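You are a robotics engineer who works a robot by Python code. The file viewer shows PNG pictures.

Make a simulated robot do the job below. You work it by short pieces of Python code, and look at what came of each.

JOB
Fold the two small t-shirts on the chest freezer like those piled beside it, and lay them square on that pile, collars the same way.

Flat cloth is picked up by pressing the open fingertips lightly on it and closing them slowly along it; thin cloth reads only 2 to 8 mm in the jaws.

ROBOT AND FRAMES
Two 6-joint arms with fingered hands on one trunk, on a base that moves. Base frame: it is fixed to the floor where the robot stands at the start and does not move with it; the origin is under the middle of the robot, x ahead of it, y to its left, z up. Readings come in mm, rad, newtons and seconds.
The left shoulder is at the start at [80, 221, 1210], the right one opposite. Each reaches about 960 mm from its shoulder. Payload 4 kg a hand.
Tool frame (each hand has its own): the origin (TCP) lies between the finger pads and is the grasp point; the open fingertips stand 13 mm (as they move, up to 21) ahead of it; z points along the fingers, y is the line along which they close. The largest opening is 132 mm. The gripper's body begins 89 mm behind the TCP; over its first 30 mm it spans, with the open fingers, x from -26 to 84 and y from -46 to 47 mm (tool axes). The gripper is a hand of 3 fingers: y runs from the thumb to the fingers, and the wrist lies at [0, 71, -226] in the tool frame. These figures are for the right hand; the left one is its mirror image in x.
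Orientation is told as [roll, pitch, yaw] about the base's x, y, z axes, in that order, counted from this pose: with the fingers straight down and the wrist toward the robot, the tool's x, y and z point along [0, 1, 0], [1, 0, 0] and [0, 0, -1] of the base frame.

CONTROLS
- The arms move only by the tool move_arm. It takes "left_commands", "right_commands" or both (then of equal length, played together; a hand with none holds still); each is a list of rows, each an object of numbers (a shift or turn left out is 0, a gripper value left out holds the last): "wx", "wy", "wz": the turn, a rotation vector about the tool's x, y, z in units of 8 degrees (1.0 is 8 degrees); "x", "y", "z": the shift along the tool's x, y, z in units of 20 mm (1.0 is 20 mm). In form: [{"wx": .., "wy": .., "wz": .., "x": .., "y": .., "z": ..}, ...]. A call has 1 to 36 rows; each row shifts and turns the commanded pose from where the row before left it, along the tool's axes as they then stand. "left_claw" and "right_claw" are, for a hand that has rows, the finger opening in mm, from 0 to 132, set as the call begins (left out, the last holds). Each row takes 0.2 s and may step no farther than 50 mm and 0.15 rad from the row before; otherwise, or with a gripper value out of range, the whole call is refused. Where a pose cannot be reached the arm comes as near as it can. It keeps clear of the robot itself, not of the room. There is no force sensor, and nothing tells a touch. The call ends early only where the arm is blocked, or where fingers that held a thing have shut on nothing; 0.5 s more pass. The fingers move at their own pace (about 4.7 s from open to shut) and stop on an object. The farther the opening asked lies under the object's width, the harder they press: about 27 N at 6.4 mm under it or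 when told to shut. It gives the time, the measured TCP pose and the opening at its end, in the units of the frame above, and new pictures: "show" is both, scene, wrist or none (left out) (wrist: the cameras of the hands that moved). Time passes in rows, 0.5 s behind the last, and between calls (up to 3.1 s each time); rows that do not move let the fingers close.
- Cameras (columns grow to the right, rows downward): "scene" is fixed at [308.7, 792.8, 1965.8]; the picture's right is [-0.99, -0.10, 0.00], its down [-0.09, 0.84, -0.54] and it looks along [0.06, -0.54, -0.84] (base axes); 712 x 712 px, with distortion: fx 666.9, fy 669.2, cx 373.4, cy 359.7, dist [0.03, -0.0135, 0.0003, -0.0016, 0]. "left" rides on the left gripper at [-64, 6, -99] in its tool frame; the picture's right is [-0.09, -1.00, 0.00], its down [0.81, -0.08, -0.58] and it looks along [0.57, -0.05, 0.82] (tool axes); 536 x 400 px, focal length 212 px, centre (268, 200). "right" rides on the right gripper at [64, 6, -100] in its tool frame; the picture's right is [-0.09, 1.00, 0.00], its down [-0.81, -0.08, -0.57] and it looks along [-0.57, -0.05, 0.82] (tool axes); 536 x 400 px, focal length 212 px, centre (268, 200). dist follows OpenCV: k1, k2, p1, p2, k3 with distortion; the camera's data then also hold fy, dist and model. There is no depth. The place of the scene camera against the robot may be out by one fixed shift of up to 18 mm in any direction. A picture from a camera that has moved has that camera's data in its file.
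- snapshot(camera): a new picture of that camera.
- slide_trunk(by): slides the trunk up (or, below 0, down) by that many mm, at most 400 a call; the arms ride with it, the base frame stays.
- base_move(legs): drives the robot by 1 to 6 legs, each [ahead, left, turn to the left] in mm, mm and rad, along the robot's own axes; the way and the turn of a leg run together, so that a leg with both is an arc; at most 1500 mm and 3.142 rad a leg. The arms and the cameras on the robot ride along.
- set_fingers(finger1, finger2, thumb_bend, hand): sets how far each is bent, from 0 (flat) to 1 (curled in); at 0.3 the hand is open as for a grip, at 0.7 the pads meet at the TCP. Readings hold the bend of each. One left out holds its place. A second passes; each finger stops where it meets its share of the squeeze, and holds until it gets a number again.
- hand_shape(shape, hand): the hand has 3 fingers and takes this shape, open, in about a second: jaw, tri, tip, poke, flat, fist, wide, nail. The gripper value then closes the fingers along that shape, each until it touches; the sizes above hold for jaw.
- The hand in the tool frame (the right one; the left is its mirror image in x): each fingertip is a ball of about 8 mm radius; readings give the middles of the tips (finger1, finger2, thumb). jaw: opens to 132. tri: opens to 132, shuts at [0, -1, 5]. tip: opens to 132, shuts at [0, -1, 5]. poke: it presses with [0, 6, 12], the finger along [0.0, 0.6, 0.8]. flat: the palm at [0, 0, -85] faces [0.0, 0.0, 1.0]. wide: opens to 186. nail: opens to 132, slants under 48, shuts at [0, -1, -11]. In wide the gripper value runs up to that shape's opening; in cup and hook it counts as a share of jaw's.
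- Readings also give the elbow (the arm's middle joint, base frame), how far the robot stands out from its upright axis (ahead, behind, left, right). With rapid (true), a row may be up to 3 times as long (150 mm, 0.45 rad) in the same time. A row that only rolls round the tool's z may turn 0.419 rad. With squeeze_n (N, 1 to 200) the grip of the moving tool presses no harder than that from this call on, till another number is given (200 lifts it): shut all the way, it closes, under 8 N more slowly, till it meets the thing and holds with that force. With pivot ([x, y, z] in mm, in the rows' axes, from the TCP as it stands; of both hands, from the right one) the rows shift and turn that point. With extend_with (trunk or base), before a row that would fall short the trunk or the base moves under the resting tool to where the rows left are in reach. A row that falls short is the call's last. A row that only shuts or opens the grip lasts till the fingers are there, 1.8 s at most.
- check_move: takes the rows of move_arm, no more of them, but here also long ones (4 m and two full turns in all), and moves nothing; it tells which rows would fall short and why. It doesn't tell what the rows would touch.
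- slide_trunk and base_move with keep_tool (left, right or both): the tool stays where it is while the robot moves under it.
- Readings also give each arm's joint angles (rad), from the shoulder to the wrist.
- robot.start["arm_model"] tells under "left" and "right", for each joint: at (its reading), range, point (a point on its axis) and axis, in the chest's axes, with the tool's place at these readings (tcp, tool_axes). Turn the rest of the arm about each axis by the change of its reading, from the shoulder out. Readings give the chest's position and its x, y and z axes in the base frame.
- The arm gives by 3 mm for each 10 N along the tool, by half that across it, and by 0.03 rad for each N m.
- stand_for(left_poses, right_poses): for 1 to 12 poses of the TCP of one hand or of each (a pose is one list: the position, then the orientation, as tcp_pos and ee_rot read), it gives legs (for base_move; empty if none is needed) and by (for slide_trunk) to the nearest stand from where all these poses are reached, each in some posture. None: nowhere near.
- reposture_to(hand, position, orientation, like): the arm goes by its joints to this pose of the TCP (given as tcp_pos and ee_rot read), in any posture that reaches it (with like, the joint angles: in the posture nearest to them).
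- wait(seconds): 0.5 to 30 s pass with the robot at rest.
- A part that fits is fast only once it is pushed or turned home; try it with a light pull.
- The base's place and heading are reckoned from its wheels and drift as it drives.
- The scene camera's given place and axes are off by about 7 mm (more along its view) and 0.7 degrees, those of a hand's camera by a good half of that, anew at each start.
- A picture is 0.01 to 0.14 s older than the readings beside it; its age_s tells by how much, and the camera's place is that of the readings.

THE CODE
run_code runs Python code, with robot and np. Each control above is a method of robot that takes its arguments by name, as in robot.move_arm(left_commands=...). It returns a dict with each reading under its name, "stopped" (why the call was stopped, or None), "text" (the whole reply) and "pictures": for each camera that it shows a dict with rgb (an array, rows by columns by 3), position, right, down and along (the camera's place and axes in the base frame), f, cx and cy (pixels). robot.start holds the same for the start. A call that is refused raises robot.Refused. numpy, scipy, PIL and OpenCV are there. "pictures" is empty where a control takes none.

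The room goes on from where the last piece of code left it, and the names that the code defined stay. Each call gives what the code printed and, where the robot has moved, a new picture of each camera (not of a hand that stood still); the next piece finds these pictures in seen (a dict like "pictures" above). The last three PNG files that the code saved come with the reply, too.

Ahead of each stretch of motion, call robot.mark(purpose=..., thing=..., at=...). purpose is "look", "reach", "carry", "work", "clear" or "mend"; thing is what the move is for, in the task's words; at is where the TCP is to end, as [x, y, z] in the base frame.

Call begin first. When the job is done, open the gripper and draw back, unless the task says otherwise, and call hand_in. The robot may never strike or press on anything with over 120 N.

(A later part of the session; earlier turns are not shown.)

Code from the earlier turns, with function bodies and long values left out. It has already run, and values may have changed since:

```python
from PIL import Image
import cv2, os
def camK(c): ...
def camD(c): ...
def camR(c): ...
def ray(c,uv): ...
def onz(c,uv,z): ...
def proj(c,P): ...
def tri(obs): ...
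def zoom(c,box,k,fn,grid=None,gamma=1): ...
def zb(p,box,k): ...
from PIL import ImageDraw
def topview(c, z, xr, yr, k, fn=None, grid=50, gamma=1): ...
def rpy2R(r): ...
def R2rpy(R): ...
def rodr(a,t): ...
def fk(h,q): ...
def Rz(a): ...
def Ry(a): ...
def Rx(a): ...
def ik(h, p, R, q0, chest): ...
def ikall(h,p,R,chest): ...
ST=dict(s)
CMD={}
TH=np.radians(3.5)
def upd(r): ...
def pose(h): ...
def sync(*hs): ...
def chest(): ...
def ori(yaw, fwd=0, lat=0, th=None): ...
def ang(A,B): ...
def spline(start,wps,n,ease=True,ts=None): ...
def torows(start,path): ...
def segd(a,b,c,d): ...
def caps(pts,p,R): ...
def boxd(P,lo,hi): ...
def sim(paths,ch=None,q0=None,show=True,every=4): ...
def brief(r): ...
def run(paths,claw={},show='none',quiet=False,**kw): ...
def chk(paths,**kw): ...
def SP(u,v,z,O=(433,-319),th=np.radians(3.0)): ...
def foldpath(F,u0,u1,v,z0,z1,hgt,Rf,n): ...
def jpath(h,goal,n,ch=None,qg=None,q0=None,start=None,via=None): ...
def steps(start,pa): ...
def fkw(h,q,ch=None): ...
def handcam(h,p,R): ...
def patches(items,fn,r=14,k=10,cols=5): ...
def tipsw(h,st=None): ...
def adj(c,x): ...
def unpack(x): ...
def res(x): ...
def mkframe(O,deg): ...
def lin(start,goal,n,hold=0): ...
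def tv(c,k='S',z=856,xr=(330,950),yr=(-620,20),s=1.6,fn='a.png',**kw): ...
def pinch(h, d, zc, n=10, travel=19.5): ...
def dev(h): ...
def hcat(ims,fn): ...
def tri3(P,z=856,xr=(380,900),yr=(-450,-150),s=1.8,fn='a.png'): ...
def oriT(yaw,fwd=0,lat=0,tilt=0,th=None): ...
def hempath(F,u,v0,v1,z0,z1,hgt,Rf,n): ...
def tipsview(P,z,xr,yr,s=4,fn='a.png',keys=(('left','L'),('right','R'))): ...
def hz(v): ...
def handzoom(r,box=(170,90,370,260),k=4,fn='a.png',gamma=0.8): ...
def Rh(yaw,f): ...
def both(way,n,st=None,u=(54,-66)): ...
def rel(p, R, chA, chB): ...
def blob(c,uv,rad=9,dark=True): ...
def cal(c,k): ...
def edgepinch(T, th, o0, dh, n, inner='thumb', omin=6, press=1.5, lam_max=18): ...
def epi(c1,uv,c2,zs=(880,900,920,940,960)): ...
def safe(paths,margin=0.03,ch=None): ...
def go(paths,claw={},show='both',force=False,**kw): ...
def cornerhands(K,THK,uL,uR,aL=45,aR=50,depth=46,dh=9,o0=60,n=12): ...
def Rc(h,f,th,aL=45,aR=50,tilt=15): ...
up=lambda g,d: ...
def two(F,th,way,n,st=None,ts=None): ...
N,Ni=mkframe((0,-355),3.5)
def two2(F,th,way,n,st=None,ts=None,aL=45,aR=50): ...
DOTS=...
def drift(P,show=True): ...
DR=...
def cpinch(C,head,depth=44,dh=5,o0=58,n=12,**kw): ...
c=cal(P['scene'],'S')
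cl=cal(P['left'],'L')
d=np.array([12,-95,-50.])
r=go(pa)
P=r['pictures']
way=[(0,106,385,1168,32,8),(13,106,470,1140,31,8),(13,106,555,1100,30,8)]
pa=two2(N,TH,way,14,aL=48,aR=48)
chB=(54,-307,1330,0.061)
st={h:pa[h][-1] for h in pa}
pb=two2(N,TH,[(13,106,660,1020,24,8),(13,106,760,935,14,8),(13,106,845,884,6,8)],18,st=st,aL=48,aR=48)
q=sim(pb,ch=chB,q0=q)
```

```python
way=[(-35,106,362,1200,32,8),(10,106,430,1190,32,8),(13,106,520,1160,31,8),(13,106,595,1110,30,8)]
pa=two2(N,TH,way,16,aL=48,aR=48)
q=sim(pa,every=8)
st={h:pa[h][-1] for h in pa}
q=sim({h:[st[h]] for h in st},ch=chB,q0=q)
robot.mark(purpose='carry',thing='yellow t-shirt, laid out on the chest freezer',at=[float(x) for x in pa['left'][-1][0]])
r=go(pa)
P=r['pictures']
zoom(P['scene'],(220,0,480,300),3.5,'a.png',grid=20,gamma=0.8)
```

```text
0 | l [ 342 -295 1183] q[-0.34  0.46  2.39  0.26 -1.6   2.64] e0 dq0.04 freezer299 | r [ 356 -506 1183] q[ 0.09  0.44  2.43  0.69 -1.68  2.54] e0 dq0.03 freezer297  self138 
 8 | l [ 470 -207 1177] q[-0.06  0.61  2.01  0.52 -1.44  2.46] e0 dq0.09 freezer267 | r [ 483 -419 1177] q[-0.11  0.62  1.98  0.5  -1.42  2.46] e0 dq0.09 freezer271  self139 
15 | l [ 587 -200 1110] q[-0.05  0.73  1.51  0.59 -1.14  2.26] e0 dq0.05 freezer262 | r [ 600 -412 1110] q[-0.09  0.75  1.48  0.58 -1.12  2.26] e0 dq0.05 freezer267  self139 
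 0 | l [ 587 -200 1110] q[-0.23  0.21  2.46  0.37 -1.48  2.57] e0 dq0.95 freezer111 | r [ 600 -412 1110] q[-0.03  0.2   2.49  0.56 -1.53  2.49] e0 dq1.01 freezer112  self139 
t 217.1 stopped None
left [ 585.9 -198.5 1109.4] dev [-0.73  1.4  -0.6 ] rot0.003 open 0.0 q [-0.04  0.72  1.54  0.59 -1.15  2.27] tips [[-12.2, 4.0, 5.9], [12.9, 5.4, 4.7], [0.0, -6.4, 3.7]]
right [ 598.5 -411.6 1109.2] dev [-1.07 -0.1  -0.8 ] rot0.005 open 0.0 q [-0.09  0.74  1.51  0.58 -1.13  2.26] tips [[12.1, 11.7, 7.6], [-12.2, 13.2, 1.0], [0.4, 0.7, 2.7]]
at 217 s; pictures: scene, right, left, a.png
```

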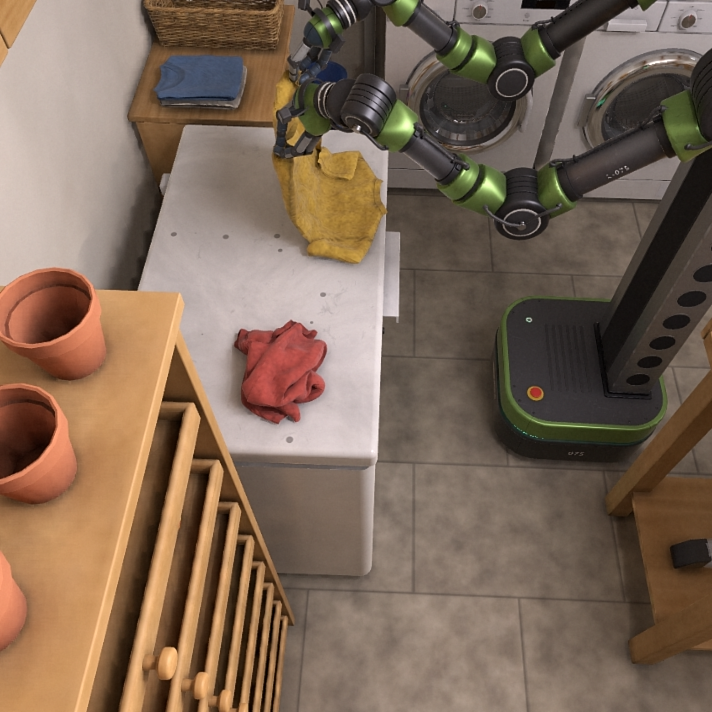

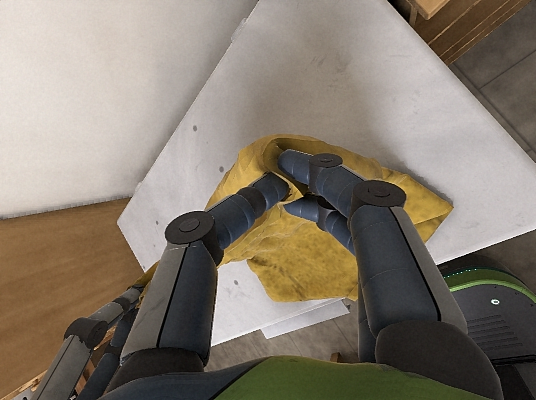

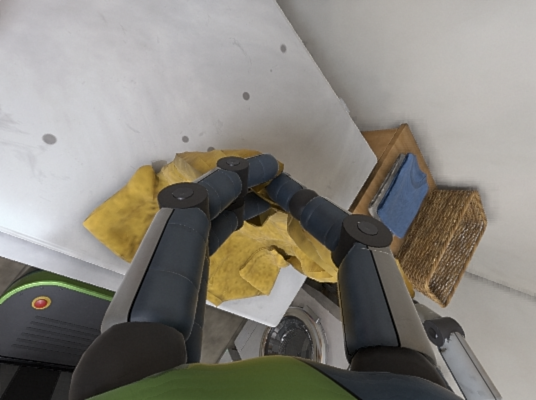

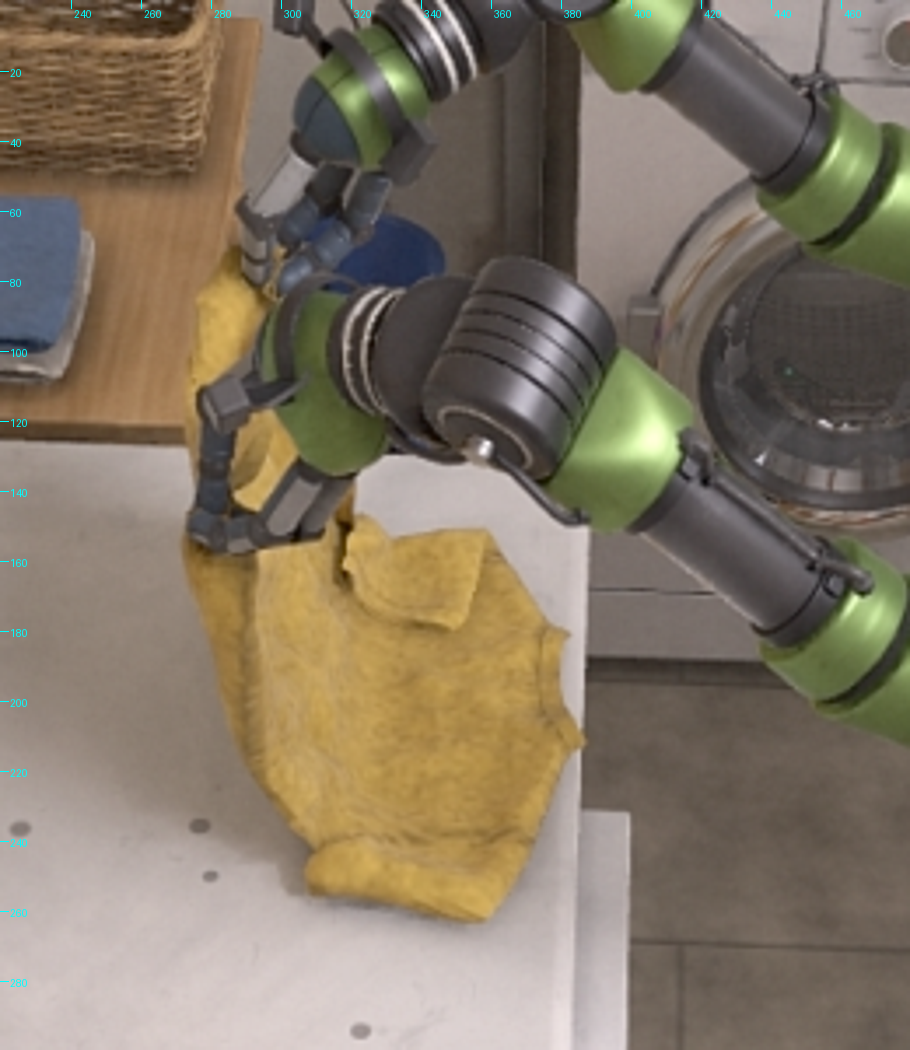

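```python
robot.mark(purpose='carry',thing='yellow t-shirt, laid out on the chest freezer',at=[836,-185,884])
r=upd(robot.base_move(legs=[[276,39,0.012]],keep_tool='both'))
print(r['text'][:300]);print(ST['robot x, y, heading'],chest());sync();print(CMD['left'][0],CMD['right'][0])
pb=two2(N,TH,[(13,106,690,1040,24,8),(13,106,775,950,15,8),(13,106,838,888,8,8)],16,aL=48,aR=48)
q=sim(pb);print(safe(pb))
```

```text
time: 223.4
left_tcp_pos: [583.4, -203.3, 1109.8]
left_ee_rot: [-0.426, 0.466, 2.234]
left_opening: 0.0
left_shape: jaw
left_bend: [0.71, 0.71, 0.7]
left_fingertips: [[-12.2, 4.0, 5.9], [12.9, 5.4, 4.7], [0.0, -6.4, 3.7]]
left_joint angles: [-0.234, 0.213, 0.0, 2.477, 0.363, -1.487, 2.573]
left_elbo
[49.4, -308.2, 0.059] (51.3, -309.5, 1329.8, 0.059)
[ 583.4 -203.3 1109.8] [ 595.8 -416.7 1109.7]
 0 | l [ 594 -202 1104] q[-0.22  0.22  2.43  0.38 -1.46  2.56] e0 dq0.05 freezer111 | r [ 606 -415 1104] q[-0.03  0.21  2.45  0.56 -1.51  2.48] e0 dq0.05 freezer112  self140 
 4 | l [ 657 -196 1060] q[-0.18  0.28  2.17  0.44 -1.35  2.49] e0 dq0.08 freezer102 | r [ 670 -408 1060] q[-0.03  0.27  2.19  0.57 -1.41  2.41] e0 dq0.08 freezer102  self139 
 8 | l [ 732 -191  988] q[-0.14  0.4   1.79  0.5  -1.23  2.41] e0 dq0.10 freezer97 | r [ 744 -402  988] q[-0.03  0.39  1.81  0.59 -1.28  2.33] e0 dq0.10 freezer96  self139 
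12 | l [ 797 -187  919] q[-0.12  0.57  1.35  0.56 -1.1   2.32] e0 dq0.11 freezer118 | r [ 810 -399  920] q[-0.02  0.56  1.36  0.63 -1.16  2.23] e0 dq0.11 freezer115  self139 
15 | l [ 829 -185  888] q[-0.11  0.7   1.05  0.61 -1.01  2.24] e0 dq0.09 freezer96 | r [ 842 -397  888] q[-0.02  0.69  1.07  0.66 -1.07  2.16] e0 dq0.09 freezer96  self139 
True
at 223 s; pictures: scene, right, left
```

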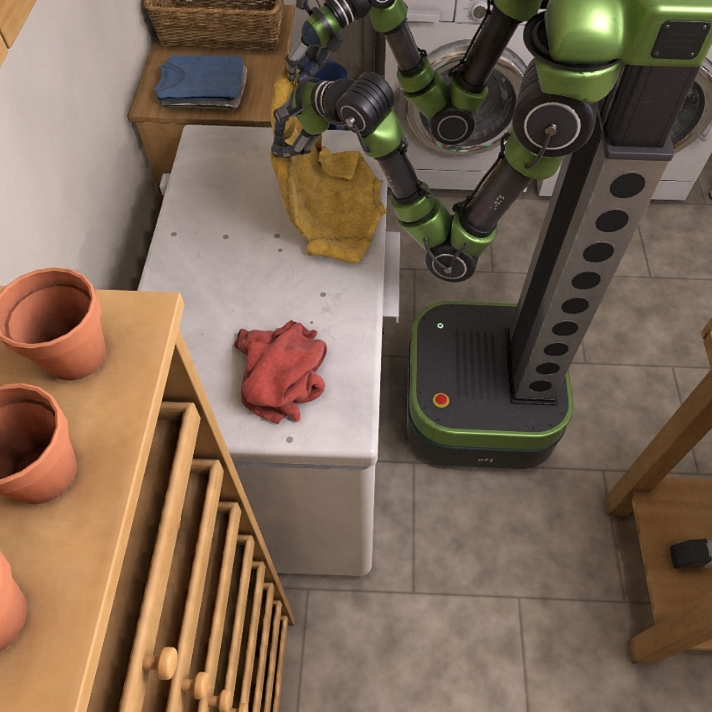

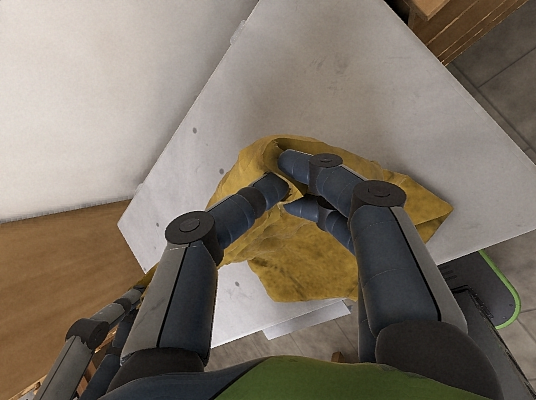

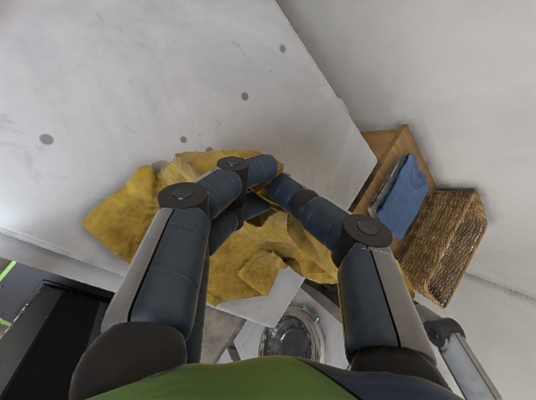

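```python
robot.mark(purpose='carry',thing='yellow t-shirt, laid out on the chest freezer',at=[float(x) for x in pb['left'][-1][0]])
r=go(pb)
P=r['pictures'];print(drift(P))
tri3(P,xr=(340,940),yr=(-620,0),s=1.1)
handzoom(r,(100,60,440,330),2.3,'b.png')
```

```text
t 227.2 stopped None
left [ 829.4 -185.2  887.5] dev [ 0.23 -0.14 -0.5 ] rot0.004 open 0.0 q [-0.1   0.68  1.08  0.6  -1.03  2.25] tips [[-12.2, 4.0, 5.9], [12.9, 5.4, 4.7], [0.0, -6.4, 3.7]]
right [ 842.1 -397.   887.6] dev [-0.01 -0.33 -0.4 ] rot0.007 open 0.0 q [-0.02  0.67  1.1   0.66 -1.08  2.17] tips [[12.1, 11.7, 7.6], [-12.2, 13.2, 1.0], [0.4, 0.7, 2.7]]
None
at 227 s; pictures: scene, right, left, b.png
```

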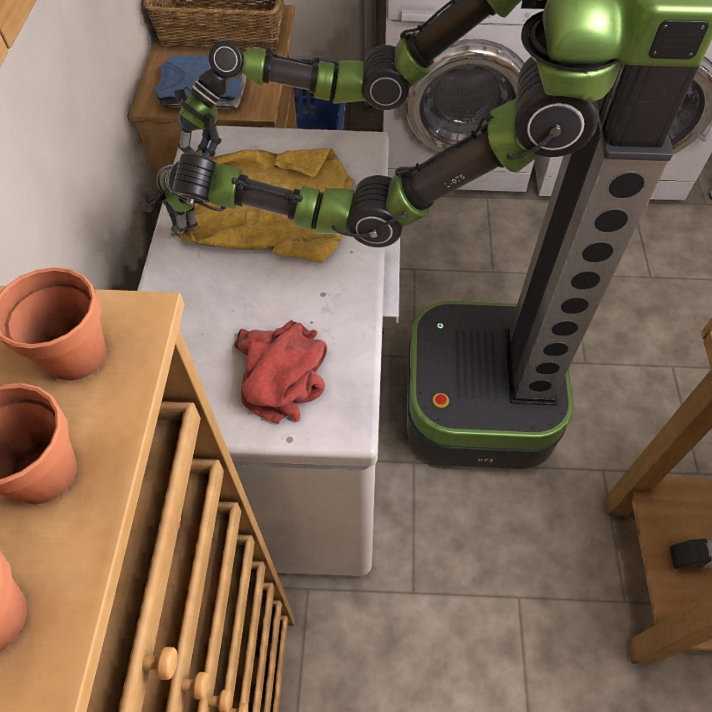

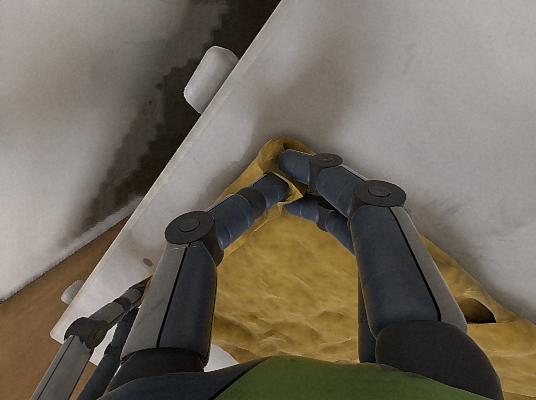

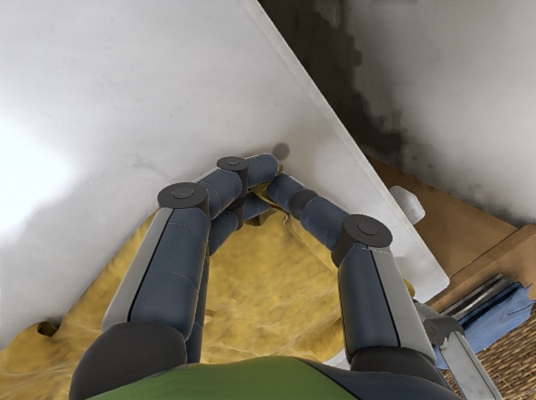

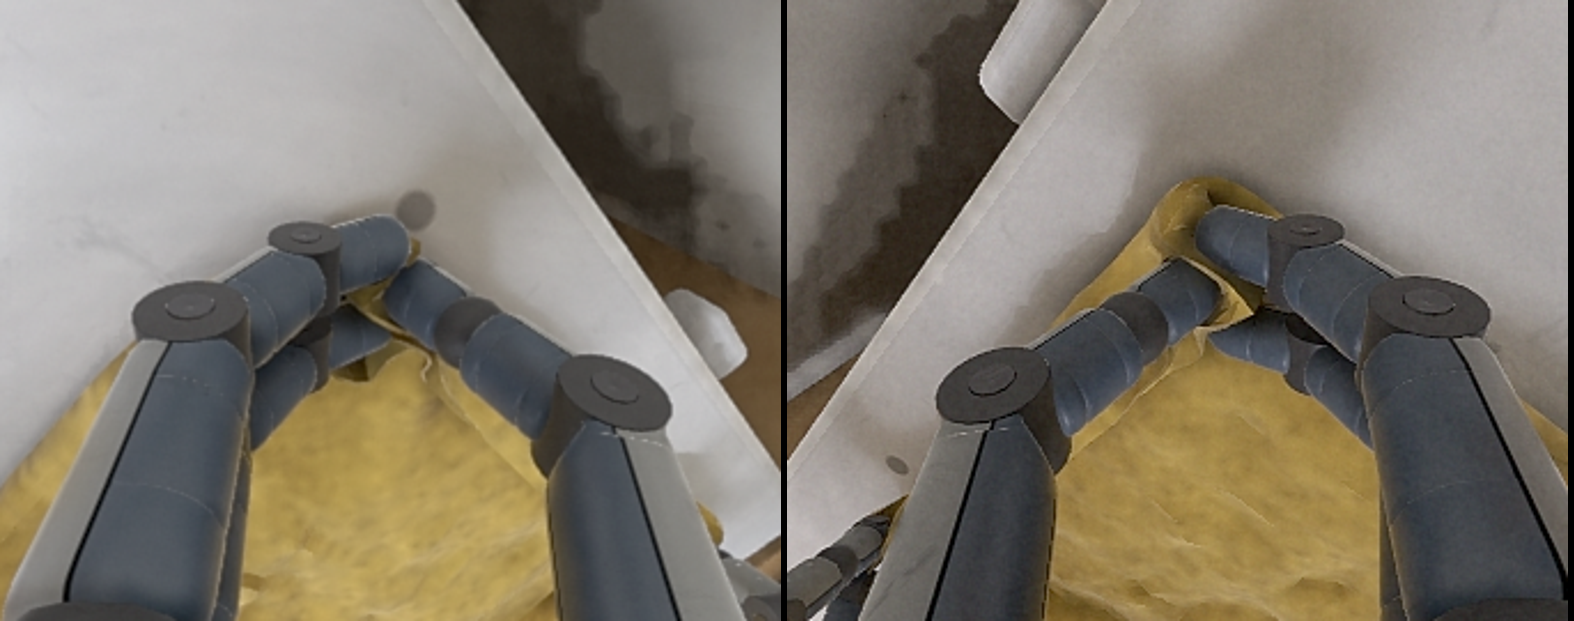

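```python
p1=two2(N,TH,[(13,108,842,878,8,8)],5,aL=48,aR=48)
st={h:p1[h][-1] for h in p1}
p2=two2(N,TH,[(13,130,868,874,10,6),(13,172,885,874,12,4),(13,195,880,905,12,4),(13,200,840,975,10,4)],15,st=st,aL=55,aR=55)
pc={h:p1[h]+p2[h] for h in p1}
sim(pc);print(safe(pc))
for h in pc:
    for i in(4,9,12):
        p,R=pc[h][i];print(h,i,[np.r_[Ni(t),t[2]].round() for t in p+np.array([[12,25,5],[-12,25,5],[0,-25,4]])@R.T])
```

```text
0 | l [ 830 -185  887] q[-0.11  0.69  1.06  0.61 -1.01  2.24] e0 dq0.03 freezer95 | r [ 843 -397  887] q[-0.02  0.68  1.07  0.66 -1.07  2.16] e0 dq0.03 freezer95  self139 
 4 | l [ 833 -183  878] q[-0.11  0.7   1.01  0.62 -0.99  2.22] e0 dq0.01 freezer86 | r [ 846 -398  878] q[-0.02  0.69  1.03  0.68 -1.05  2.14] e0 dq0.01 freezer86  self143 
 8 | l [ 860 -154  874] q[-0.06  0.84  0.76  0.72 -0.99  1.96] e0 dq0.06 freezer83 | r [ 877 -423  874] q[ 0.03  0.84  0.75  0.77 -1.05  1.89] e0 dq0.08 freezer83  self192 
12 | l [868 -97 893] q[ 0.02  0.87  0.75  0.73 -1.05  1.91] e0 dq0.09 freezer102 | r [ 891 -479  893] q[ 0.1   0.89  0.72  0.77 -1.1   1.82] e0 dq0.08 freezer102  self298 
16 | l [845 -91 948] q[ 0.03  0.8   1.04  0.67 -1.25  2.07] e0 dq0.07 freezer157 | r [ 870 -489  948] q[ 0.12  0.83  1.    0.71 -1.29  1.99] e0 dq0.07 table147  self315 
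19 | l [825 -91 975] q[ 0.04  0.77  1.19  0.65 -1.35  2.15] e0 dq0.04 freezer170 | r [ 850 -490  975] q[ 0.12  0.79  1.16  0.69 -1.39  2.07] e0 dq0.04 table172  self317 
True
left 4 [array([131., 818., 866.]), array([147., 836., 869.]), array([102., 859., 880.])]
left 9 [array([176., 856., 862.]), array([190., 876., 866.]), array([142., 893., 875.])]
left 12 [array([217., 861., 882.]), array([231., 880., 886.]), array([184., 897., 894.])]
right 4 [array([-121.,  836.,  869.]), array([-105.,  818.,  866.]), array([-76., 859., 880.])]
right 9 [array([-164.,  876.,  866.]), array([-150.,  857.,  862.]), array([-116.,  894.,  875.])]
right 12 [array([-205.,  879.,  886.]), array([-191.,  860.,  882.]), array([-157.,  897.,  894.])]
at 227 s; pictures: none, as the robot has not moved
```

```python
p2=two2(N,TH,[(13,130,866,877,10,6),(13,172,882,877,12,4),(13,195,878,905,12,4),(13,200,840,985,10,4)],15,st=st,aL=55,aR=55)
pc={h:p1[h]+p2[h] for h in p1}
robot.mark(purpose='clear',thing='yellow t-shirt hem',at=[float(x) for x in pc['left'][-1][0]])
r=go(pc,claw={'left':34,'right':34})
P=r['pictures'];print(drift(P))
tri3(P,xr=(340,940),yr=(-620,0),s=1.0,fn='c.png')
```

```text
t 232.7 stopped None
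left [825.6 -92.1 985.1] dev [ 0.17 -0.98  0.1 ] rot0.005 open 34.0 q [ 0.04  0.77  1.23  0.64 -1.38  2.17] tips [[-11.7, 25.1, 4.9], [11.8, 24.9, 5.5], [0.8, -25.5, 3.4]]
right [ 849.8 -490.7  984.9] dev [-0.05 -0.33 -0.1 ] rot0.004 open 35.9 q [ 0.12  0.79  1.19  0.69 -1.42  2.09] tips [[11.3, 26.2, 4.7], [-11.9, 24.9, 4.8], [-0.6, -25.8, 4.0]]
None
at 233 s; pictures: scene, right, left, c.png
```

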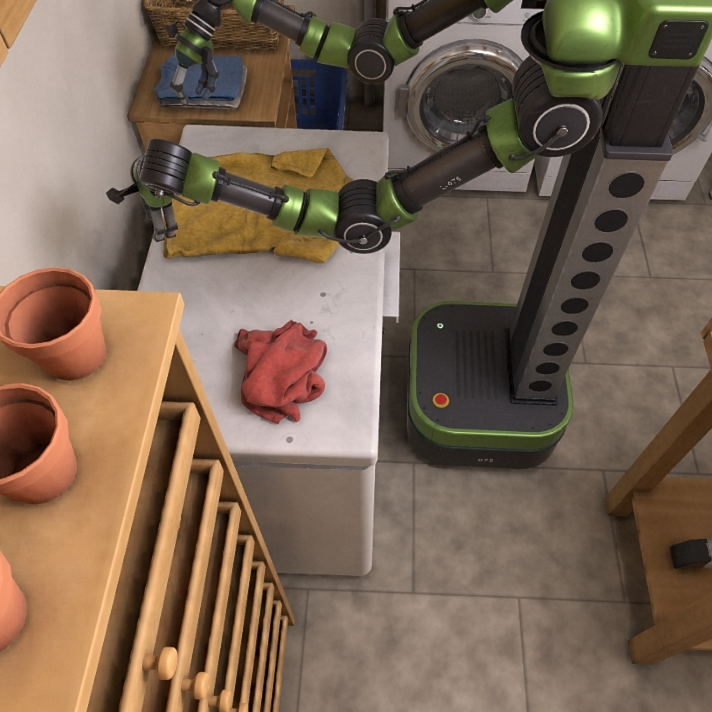

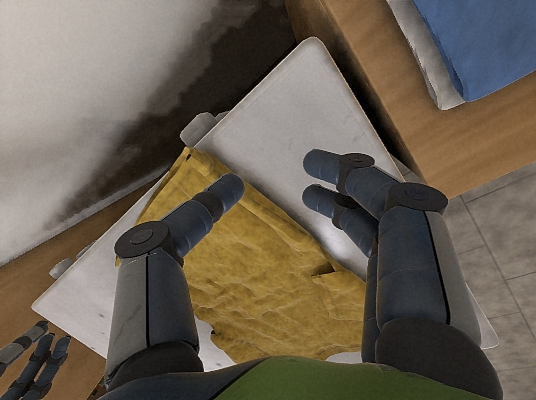

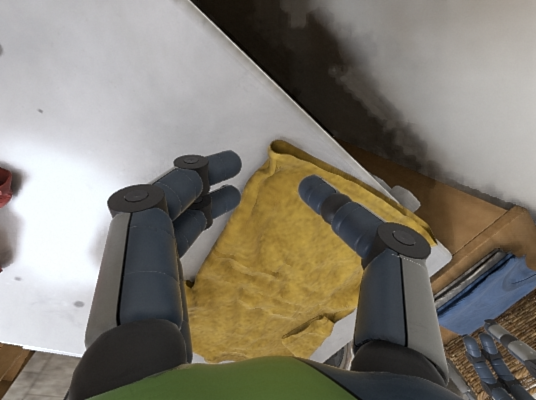

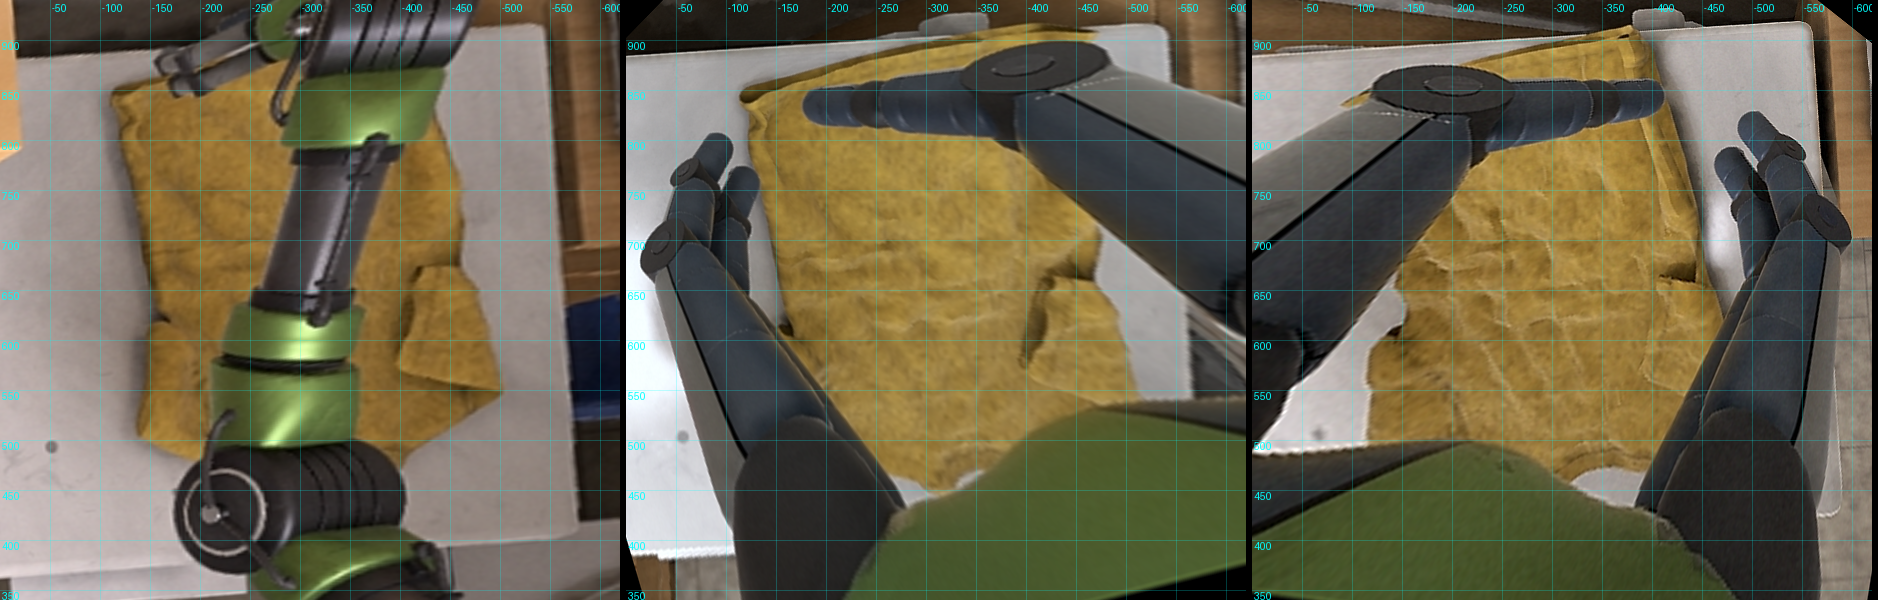

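```python
print(DOTS,DR)
zoom(P['left'],(150,120,470,380),3.5,'a.png',grid=20,gamma=0.8)
zoom(P['right'],(100,100,420,380),3.5,'b.png',grid=20,gamma=0.7)
zoom(P['scene'],(140,120,400,280),4.5,'c.png',grid=20,gamma=0.8)
c=cal(P['left'],'L')
for d in DOTS: print(d,proj(c,d+DR),proj(cal(P['right'],'R'),d+DR))
```

```text
[array([ 849.05, -185.85,  850.  ]), array([ 732.65, -191.81,  850.  ]), array([ 619.46, -208.32,  850.  ]), array([ 605.03, -167.02,  850.  ]), array([492.79, -55.94, 850.  ]), array([504.81, 285.13, 850.  ]), array([ 447.71, -180.74,  850.  ])] [ 1.28 -0.2   0.  ]
[ 849.05 -185.85  850.  ] [[313.85 173.08]] [[139.86 239.26]]
[ 732.65 -191.81  850.  ] [[258.74 234.98]] [[188.51 283.22]]
[ 619.46 -208.32  850.  ] [[219.99 287.17]] [[232.96 318.61]]
[ 605.03 -167.02  850.  ] [[192.08 283.34]] [[222.59 327.32]]
[492.79 -55.94 850.  ] [[ 77.63 303.6 ]] [[219.08 364.43]]
[504.81 285.13 850.  ] [[-450.69  137.97]] [[137.39 377.49]]
[ 447.71 -180.74  850.  ] [[145.95 342.43]] [[271.1  367.85]]
at 233 s; pictures: a.png, b.png, c.png
```

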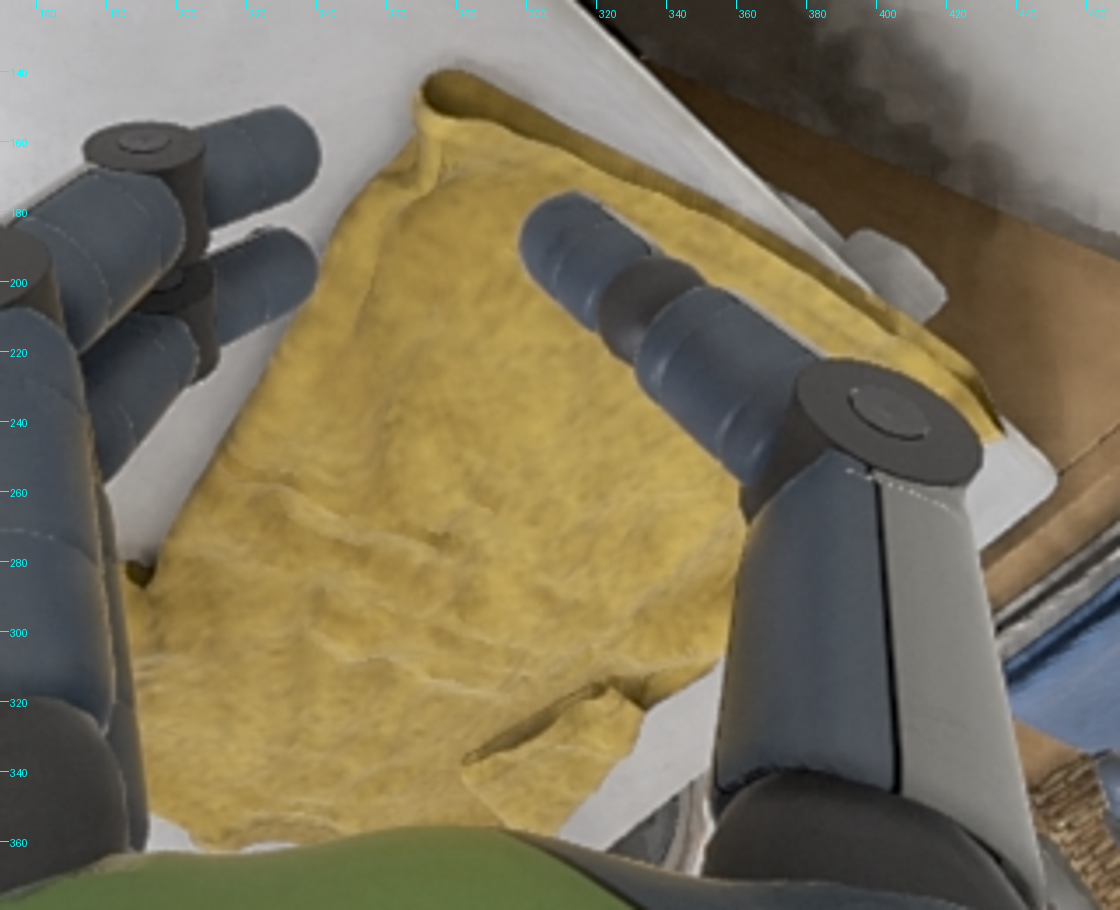

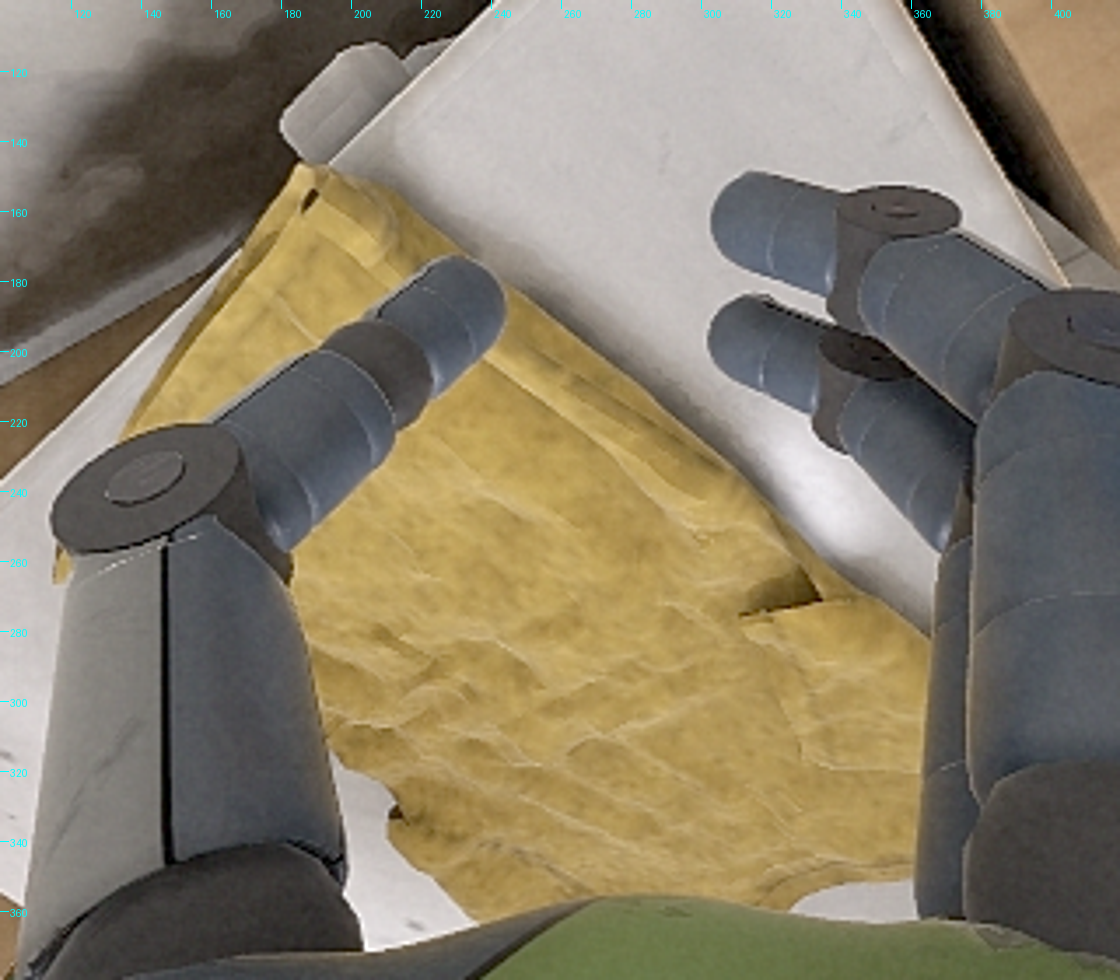

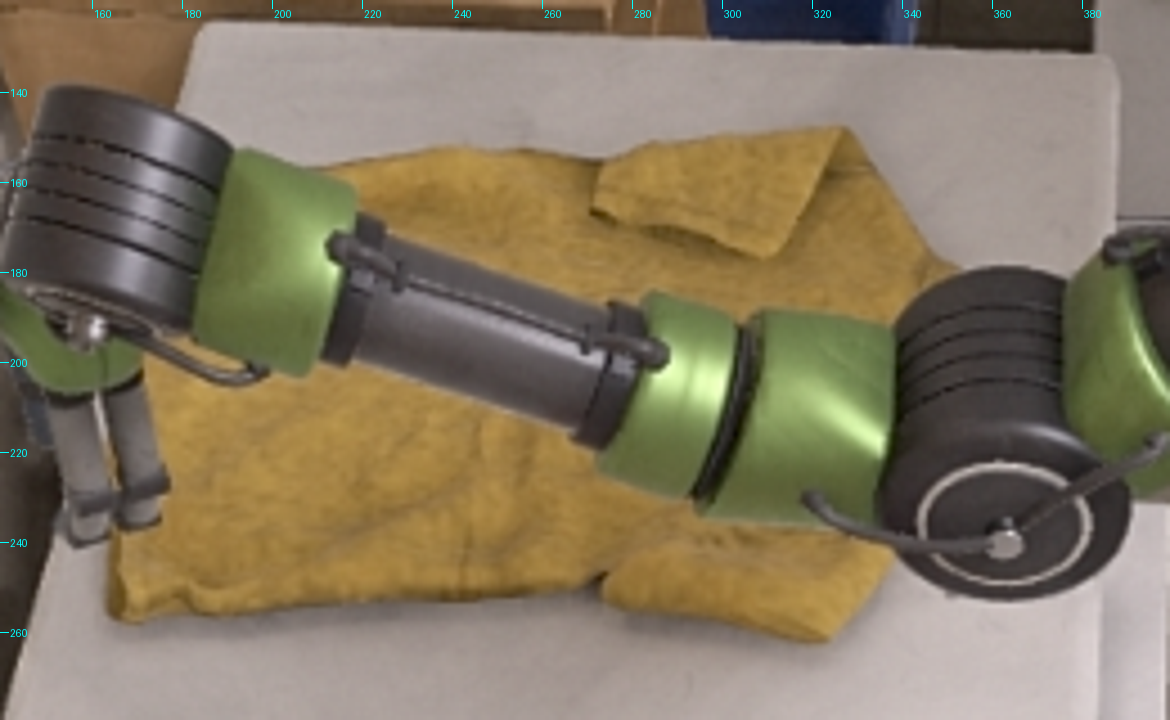

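```python
cS,cL,cR=cal(P['scene'],'S'),cal(P['left'],'L'),cal(P['right'],'R')
print('dot',onz(cL,blob(cL,(78,304),7),850)-DOTS[4])
K1={'hemL':[(cL,(272,146)),(cS,(164,255)),(cR,(115,264))],'hemR':[(cR,(187,147)),(cL,(435,244))],
'cuffRtop':[(cS,(309,176.5)),(cL,(282,337.5)),(cR,(329,318))],'cuffRbot':[(cS,(271,166)),(cL,(323,314)),(cR,(311,276))],
'armpitL':[(cS,(272,248)),(cL,(191,285)),(cR,(213,332))]}
for k,o in K1.items(): print(k,*tri(o))
for k,c,uv,z in[('foldRsh',cS,(327,148),862),('foldLsh',cS,(323,261.5),856),('neckL',cL,(207,361),853),('neckR',cS,(350,178),853),('neckR2',cR,(372,352),853),('sideR',cR,(310,236),858),('sideR2',cR,(260,191),858),('sideL',cL,(215,247),856),('sideL2',cL,(245,185),856)]: print(k,onz(c,uv,z))
```

```text
dot [ 1.58 -1.39  0.  ]
hemL [ 842.37 -111.96  866.17] [2.641820219832067, 4.681566247870517, 2.3998738009988982]
hemR [ 902.58 -404.18  892.15] [5.21147572727893, 5.211475727278892]
cuffRtop [ 576.21 -390.6   861.51] [1.1296523783281205, 2.0591636597600878, 1.4079273493569864]
cuffRbot [ 670.6  -411.91  863.46] [1.2466808527183715, 1.5303881683018818, 0.6470515007946294]
armpitL [ 619.15 -158.85  865.49] [1.4138792450675781, 0.9896144493481603, 0.5805394761146652]
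foldRsh [ 546.93 -494.48  862.  ]
foldLsh [ 505.25 -140.38  856.  ]
neckL [ 444.3  -309.22  853.  ]
neckR [ 479.4  -407.32  853.  ]
neckR2 [ 453.17 -409.91  853.  ]
sideR [ 729.26 -444.31  858.  ]
sideR2 [ 818.34 -424.65  858.  ]
sideL [ 686.18 -151.19  856.  ]
sideL2 [ 783.61 -124.05  856.  ]
at 233 s; pictures: none, as the robot has not moved
```

```python
M,Mi=mkframe((453,-360),12);THM=np.radians(12)
def fview(c,F,z,ur,vr,k,grid=20,gamma=0.8,marks=()):
    # top view in a shirt frame: up=+v, left=+u
    H=int((vr[1]-vr[0])*k);W=int((ur[1]-ur[0])*k)
    V=vr[1]-(np.arange(H)+.5)/k;U=ur[1]-(np.arange(W)+.5)/k
    VV,UU=np.meshgrid(V,U,indexing='ij');O=F(0,0,z);eu=F(1,0,z)-O;ev=F(0,1,z)-O
    Pp=O+UU.reshape(-1,1)*eu+VV.reshape(-1,1)*ev
    Qq=(Pp-c['position'])@camR(c)
    x=Qq[:,0]/Qq[:,2];y=Qq[:,1]/Qq[:,2];k1,k2,p1,p2,k3=camD(c);r2=x*x+y*y
    ra=1+k1*r2+k2*r2**2+k3*r2**3
    xd=x*ra+2*p1*x*y+p2*(r2+2*x*x);yd=y*ra+p1*(r2+2*y*y)+2*p2*x*y
    Kk=camK(c);u=xd*Kk[0,0]+Kk[0,2];v=yd*Kk[1,1]+Kk[1,2];u[Qq[:,2]<=0]=-10
    a=cv2.remap(c['rgb'],u.reshape(H,W).astype(np.float32),v.reshape(H,W).astype(np.float32),cv2.INTER_CUBIC)
    a=(255*(a/255.)**gamma).astype(np.uint8);im=Image.fromarray(a);d=ImageDraw.Draw(im,'RGBA')
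    for x in range(int(np.ceil(vr[0]/grid))*grid,int(vr[1]),grid):
        r_=(vr[1]-x)*k;d.line([(0,r_),(W,r_)],fill=(0,255,255,45));d.text((2,r_),str(x),fill=(0,0,255,255))
    for y in range(int(np.ceil(ur[0]/grid))*grid,int(ur[1]),grid):
        r_=(ur[1]-y)*k;d.line([(r_,0),(r_,H)],fill=(0,255,255,45));d.text((r_+2,2),str(y),fill=(0,0,255,255))
    for t in marks:
        t=np.array(t)-O;x=(ur[1]-t@eu)*k;y=(vr[1]-t@ev)*k;d.ellipse([x-8*k,y-8*k,x+8*k,y+8*k],outline=(255,0,255))
    return im
def fv3(P,F,z=858,ur=(-220,240),vr=(-30,480),k=1.4,fn='a.png',grid=50,keys=('scene','left','right'),marks=(),gamma=0.8):
    hcat([fview(cal(P[n],n[0].upper()),F,z,ur,vr,k,grid,gamma,marks) for n in keys if n in P],fn)
fv3(P,M)
gL=(M(-75,130,925),ori(90,0,0,THM));gR=(M(-120,405,925),ori(-90,8,0,THM))
pa={'left':spline(CMD['left'],[gL],16),'right':spline(CMD['right'],[gR],16)}
q=sim(pa)
for f in(0,5,10):
    print(f);sim({'left':[(M(-75,130,866),gL[1])],'right':[(M(-120,405,866),ori(-90,f,0,THM))]},q0=q)
    sim({'left':[(M(35,130,872),gL[1])],'right':[(M(-30,405,872),ori(-90,f,0,THM))]},q0=q)
```

```text
0 | l [ 817 -102  983] q[ 0.02  0.76  1.24  0.64 -1.39  2.17] e0 dq0.02 freezer167 | r [ 851 -487  983] q[ 0.12  0.8   1.15  0.7  -1.42  2.06] e0 dq0.04 freezer180  self302 
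 4 | l [ 764 -175  969] q[-0.09  0.64  1.42  0.6  -1.48  2.24] e0 dq0.05 freezer136 | r [ 856 -464  969] q[ 0.09  0.86  1.01  0.73 -1.45  1.9 ] e0 dq0.05 table178  self218 
 8 | l [ 692 -274  950] q[-0.28  0.54  1.56  0.56 -1.56  2.32] e0 dq0.05 freezer113 | r [ 864 -434  950] q[ 0.04  0.98  0.74  0.74 -1.48  1.66] e0 dq0.08 freezer161  self139 
12 | l [ 627 -364  933] q[-0.46  0.49  1.6   0.53 -1.58  2.39] e0 dq0.04 freezer109 | r [ 871 -406  933] q[ 0.    1.22  0.21  0.74 -1.38  1.34] e3 dq0.17 freezer144  self108 !!
13 | l [ 614 -381  930] q[-0.5   0.49  1.6   0.52 -1.58  2.4 ] e0 dq0.04 freezer110 | r [ 872 -401  930] q[-0.01  1.22  0.21  0.73 -1.39  1.31] e7 dq0.03 freezer141  self93 !!
14 | l [ 604 -395  927] q[-0.53  0.49  1.59  0.52 -1.58  2.41] e0 dq0.03 freezer111 | r [ 873 -397  927] q[-0.02  1.22  0.21  0.72 -1.39  1.29] e10 dq0.02 freezer138  self78 !!
15 | l [ 596 -406  925] q[-0.56  0.49  1.59  0.51 -1.58  2.42] e0 dq0.02 freezer112 | r [ 874 -393  925] q[-0.02  1.21  0.21  0.72 -1.4   1.27] e12 dq0.02 freezer136  self65 !!
0
 0 | l [ 596 -406  866] q[-0.56  0.44  1.49  0.52 -1.45  2.34] e0 dq0.13 freezer78 | r [ 874 -393  866] q[-0.03  1.14  0.21  0.7  -1.34  1.28] e43 dq0.07 freezer78  self70 !!
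 0 | l [ 573 -299  872] q[-0.38  0.28  1.75  0.59 -1.62  2.25] e0 dq0.21 freezer84 | r [ 855 -305  872] q[-0.15  1.15  0.21  0.72 -1.28  1.38] e38 dq0.13 freezer84  self117 !!
5
 0 | l [ 596 -406  866] q[-0.56  0.44  1.49  0.52 -1.45  2.34] e0 dq0.13 freezer78 | r [ 874 -393  866] q[-0.03  1.14  0.21  0.72 -1.31  1.23] e31 dq0.09 freezer78  self70 !!
 0 | l [ 573 -299  872] q[-0.38  0.28  1.75  0.59 -1.62  2.25] e0 dq0.21 freezer84 | r [ 855 -305  872] q[-0.15  1.14  0.21  0.73 -1.25  1.34] e26 dq0.14 freezer84  self116 !!
10
 0 | l [ 596 -406  866] q[-0.56  0.44  1.49  0.52 -1.45  2.34] e0 dq0.13 freezer78 | r [ 874 -393  866] q[-0.02  1.13  0.21  0.74 -1.29  1.18] e19 dq0.11 freezer76  self70 !!
 0 | l [ 573 -299  872] q[-0.38  0.28  1.75  0.59 -1.62  2.25] e0 dq0.21 freezer84 | r [ 855 -305  872] q[-0.15  1.14  0.21  0.74 -1.23  1.29] e14 dq0.17 freezer82  self116 !!
at 233 s; pictures: a.png
```

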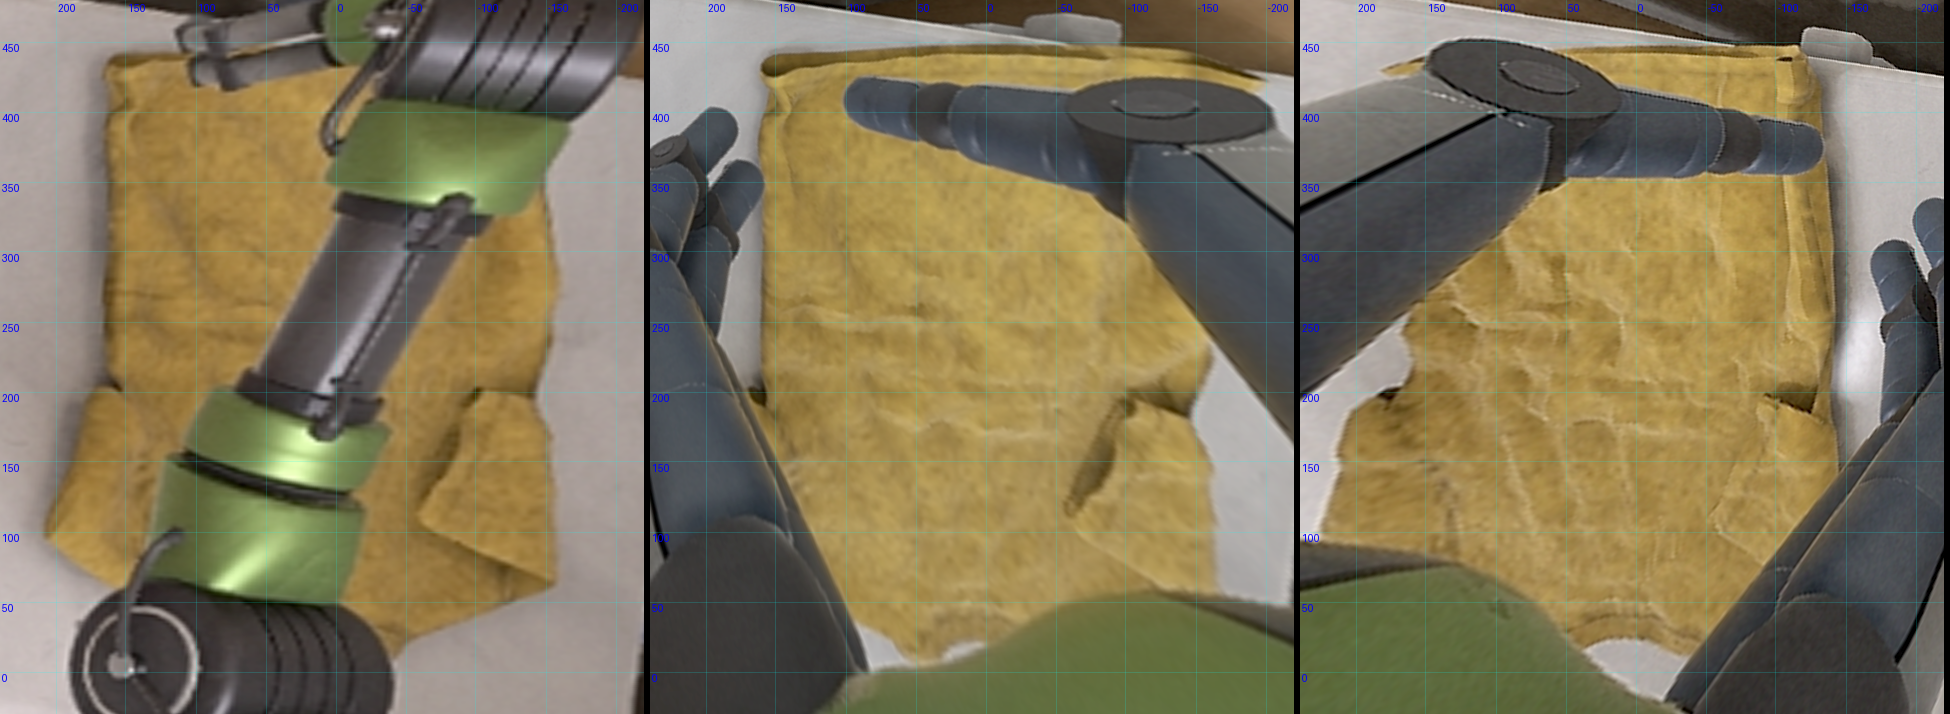

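```python
ch2=list(chest());ch2[2]-=60;ch2=tuple(ch2)
st={h:up(CMD[h],-60) for h in CMD}
atL,pinL=edgepinch(M(-93,124,863),THM+np.radians(-90-22),38,-0.3,8,inner='thumb',omin=5,press=0)
RR=ori(-90,14,0,THM)
gL=atL(38,30);gR=(M(-130,385,915),RR)
pa={'left':spline(st['left'],[(M(40,270,945),ori(100,5,0,THM)),gL],16),'right':spline(st['right'],[(M(-170,395,935),ori(-105,13,0,THM)),gR],16)}
q=sim(pa,ch=ch2)
sim({'left':[atL(38,0)],'right':[(M(-130,385,878),RR)]},q0=q,ch=ch2)
sim({'left':[(M(35,130,872),gL[1])],'right':[(M(-48,385,877),ori(-90,14,25,THM))]},q0=q,ch=ch2)
print(Mi(gL[0]),[Mi(t) for t in gL[0]+np.array([[12,27,5],[-12,27,5],[0,-27,4]])@gL[1].T])
```

```text
0 | l [ 818 -103  929] q[ 0.02  0.77  1.24  0.63 -1.4   2.18] e0 dq0.02 freezer109 | r [ 853 -489  927] q[ 0.12  0.81  1.15  0.7  -1.42  2.06] e0 dq0.04 freezer122  self303 
 4 | l [ 769 -180  942] q[-0.11  0.71  1.42  0.58 -1.55  2.27] e0 dq0.05 freezer93 | r [ 868 -475  933] q[ 0.1   0.9   1.    0.73 -1.46  1.89] e0 dq0.05 table141  self222 
 8 | l [ 699 -277  945] q[-0.29  0.65  1.55  0.55 -1.7   2.33] e0 dq0.04 freezer78 | r [ 875 -451  935] q[ 0.07  0.99  0.84  0.74 -1.54  1.68] e0 dq0.05 freezer144  self143 
12 | l [ 632 -360  919] q[-0.44  0.6   1.56  0.65 -1.8   2.21] e0 dq0.03 freezer68 | r [ 867 -423  926] q[ 0.03  1.01  0.79  0.74 -1.61  1.51] e0 dq0.03 freezer135  self83 
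15 | l [ 598 -398  897] q[-0.52  0.58  1.53  0.69 -1.82  2.14] e0 dq0.02 freezer66 | r [ 857 -407  915] q[ 0.    0.98  0.81  0.73 -1.65  1.45] e0 dq0.02 freezer124  self46 
 0 | l [ 598 -398  867] q[-0.52  0.55  1.5   0.68 -1.76  2.09] e0 dq0.06 freezer61 | r [ 857 -407  878] q[ 0.    0.97  0.73  0.72 -1.58  1.38] e0 dq0.08 freezer87  self53 
 0 | l [ 573 -299  872] q[-0.36  0.4   1.75  0.75 -1.94  2.05] e0 dq0.21 freezer49 | r [ 840 -327  877] q[ 0.01  1.    0.52  1.16 -1.51  1.3 ] e0 dq0.43 freezer76  self135 
[-67.52 134.29] [array([-37.97, 133.29]), array([-46.96, 155.54]), array([-92.54, 124.19])]
at 233 s; pictures: none, as the robot has not moved
```

```python
ch2=list(chest());ch2[2]-=50;ch2=tuple(ch2)
st={h:up(CMD[h],-50) for h in CMD}
RR=ori(-90,15,0,THM)
gL=atL(38,30);gR=(M(-130,385,918),RR)
pa={'left':spline(st['left'],[(M(40,270,940),ori(100,5,0,THM)),gL],16),'right':spline(st['right'],[(M(-170,395,935),ori(-105,13,0,THM)),gR],16)}
q=sim(pa,ch=ch2,every=15)
sim({'left':[(M(35,130,872),ori(75,3,-15,THM))],'right':[(M(-48,385,877),ori(-90,15,-25,THM))]},q0=q,ch=ch2)
robot.mark(purpose='reach',thing='yellow t-shirt, right sleeve and hem corner',at=[float(x) for x in gL[0]])
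r=upd(robot.slide_trunk(by=-50));sync()
pa={'left':spline(CMD['left'],[(M(40,270,940),ori(100,5,0,THM)),gL],16),'right':spline(CMD['right'],[(M(-170,395,935),ori(-105,13,0,THM)),gR],16)}
r=go(pa,claw={'left':38,'right':44})
P=r['pictures']
handzoom(r,(130,80,410,320),3,'b.png')
```

```text
0 | l [ 818 -103  936] q[ 0.02  0.76  1.24  0.63 -1.39  2.18] e0 dq0.02 freezer119 | r [ 853 -489  935] q[ 0.12  0.81  1.14  0.7  -1.42  2.06] e0 dq0.04 freezer132  self303 
15 | l [ 598 -398  897] q[-0.52  0.57  1.52  0.68 -1.8   2.12] e0 dq0.02 freezer74 | r [ 857 -407  918] q[ 0.    0.96  0.83  0.73 -1.64  1.43] e0 dq0.02 freezer126  self48 
 0 | l [ 573 -299  872] q[-0.26  0.26  1.86  0.91 -1.7   2.01] e0 dq0.34 freezer72 | r [ 840 -327  877] q[-0.27  0.93  0.79  0.25 -1.49  1.56] e0 dq0.48 freezer75  self66 
t 238.7 stopped None
left [ 599.  -399.   895.9] dev [ 0.6  -0.87 -1.55] rot0.007 open 37.7 q [-0.52  0.57  1.52  0.67 -1.8   2.12] tips [[-11.7, 27.2, 4.9], [12.0, 26.9, 5.4], [-0.2, -27.5, 3.4]]
right [ 857.3 -407.1  917.4] dev [ 0.68  0.01 -0.6 ] rot0.007 open 44.8 q [-0.    0.96  0.84  0.73 -1.64  1.44] tips [[12.1, 28.8, 4.4], [-11.3, 30.0, 4.8], [0.1, -30.6, 3.7]]
at 239 s; pictures: scene, right, left, b.png
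```

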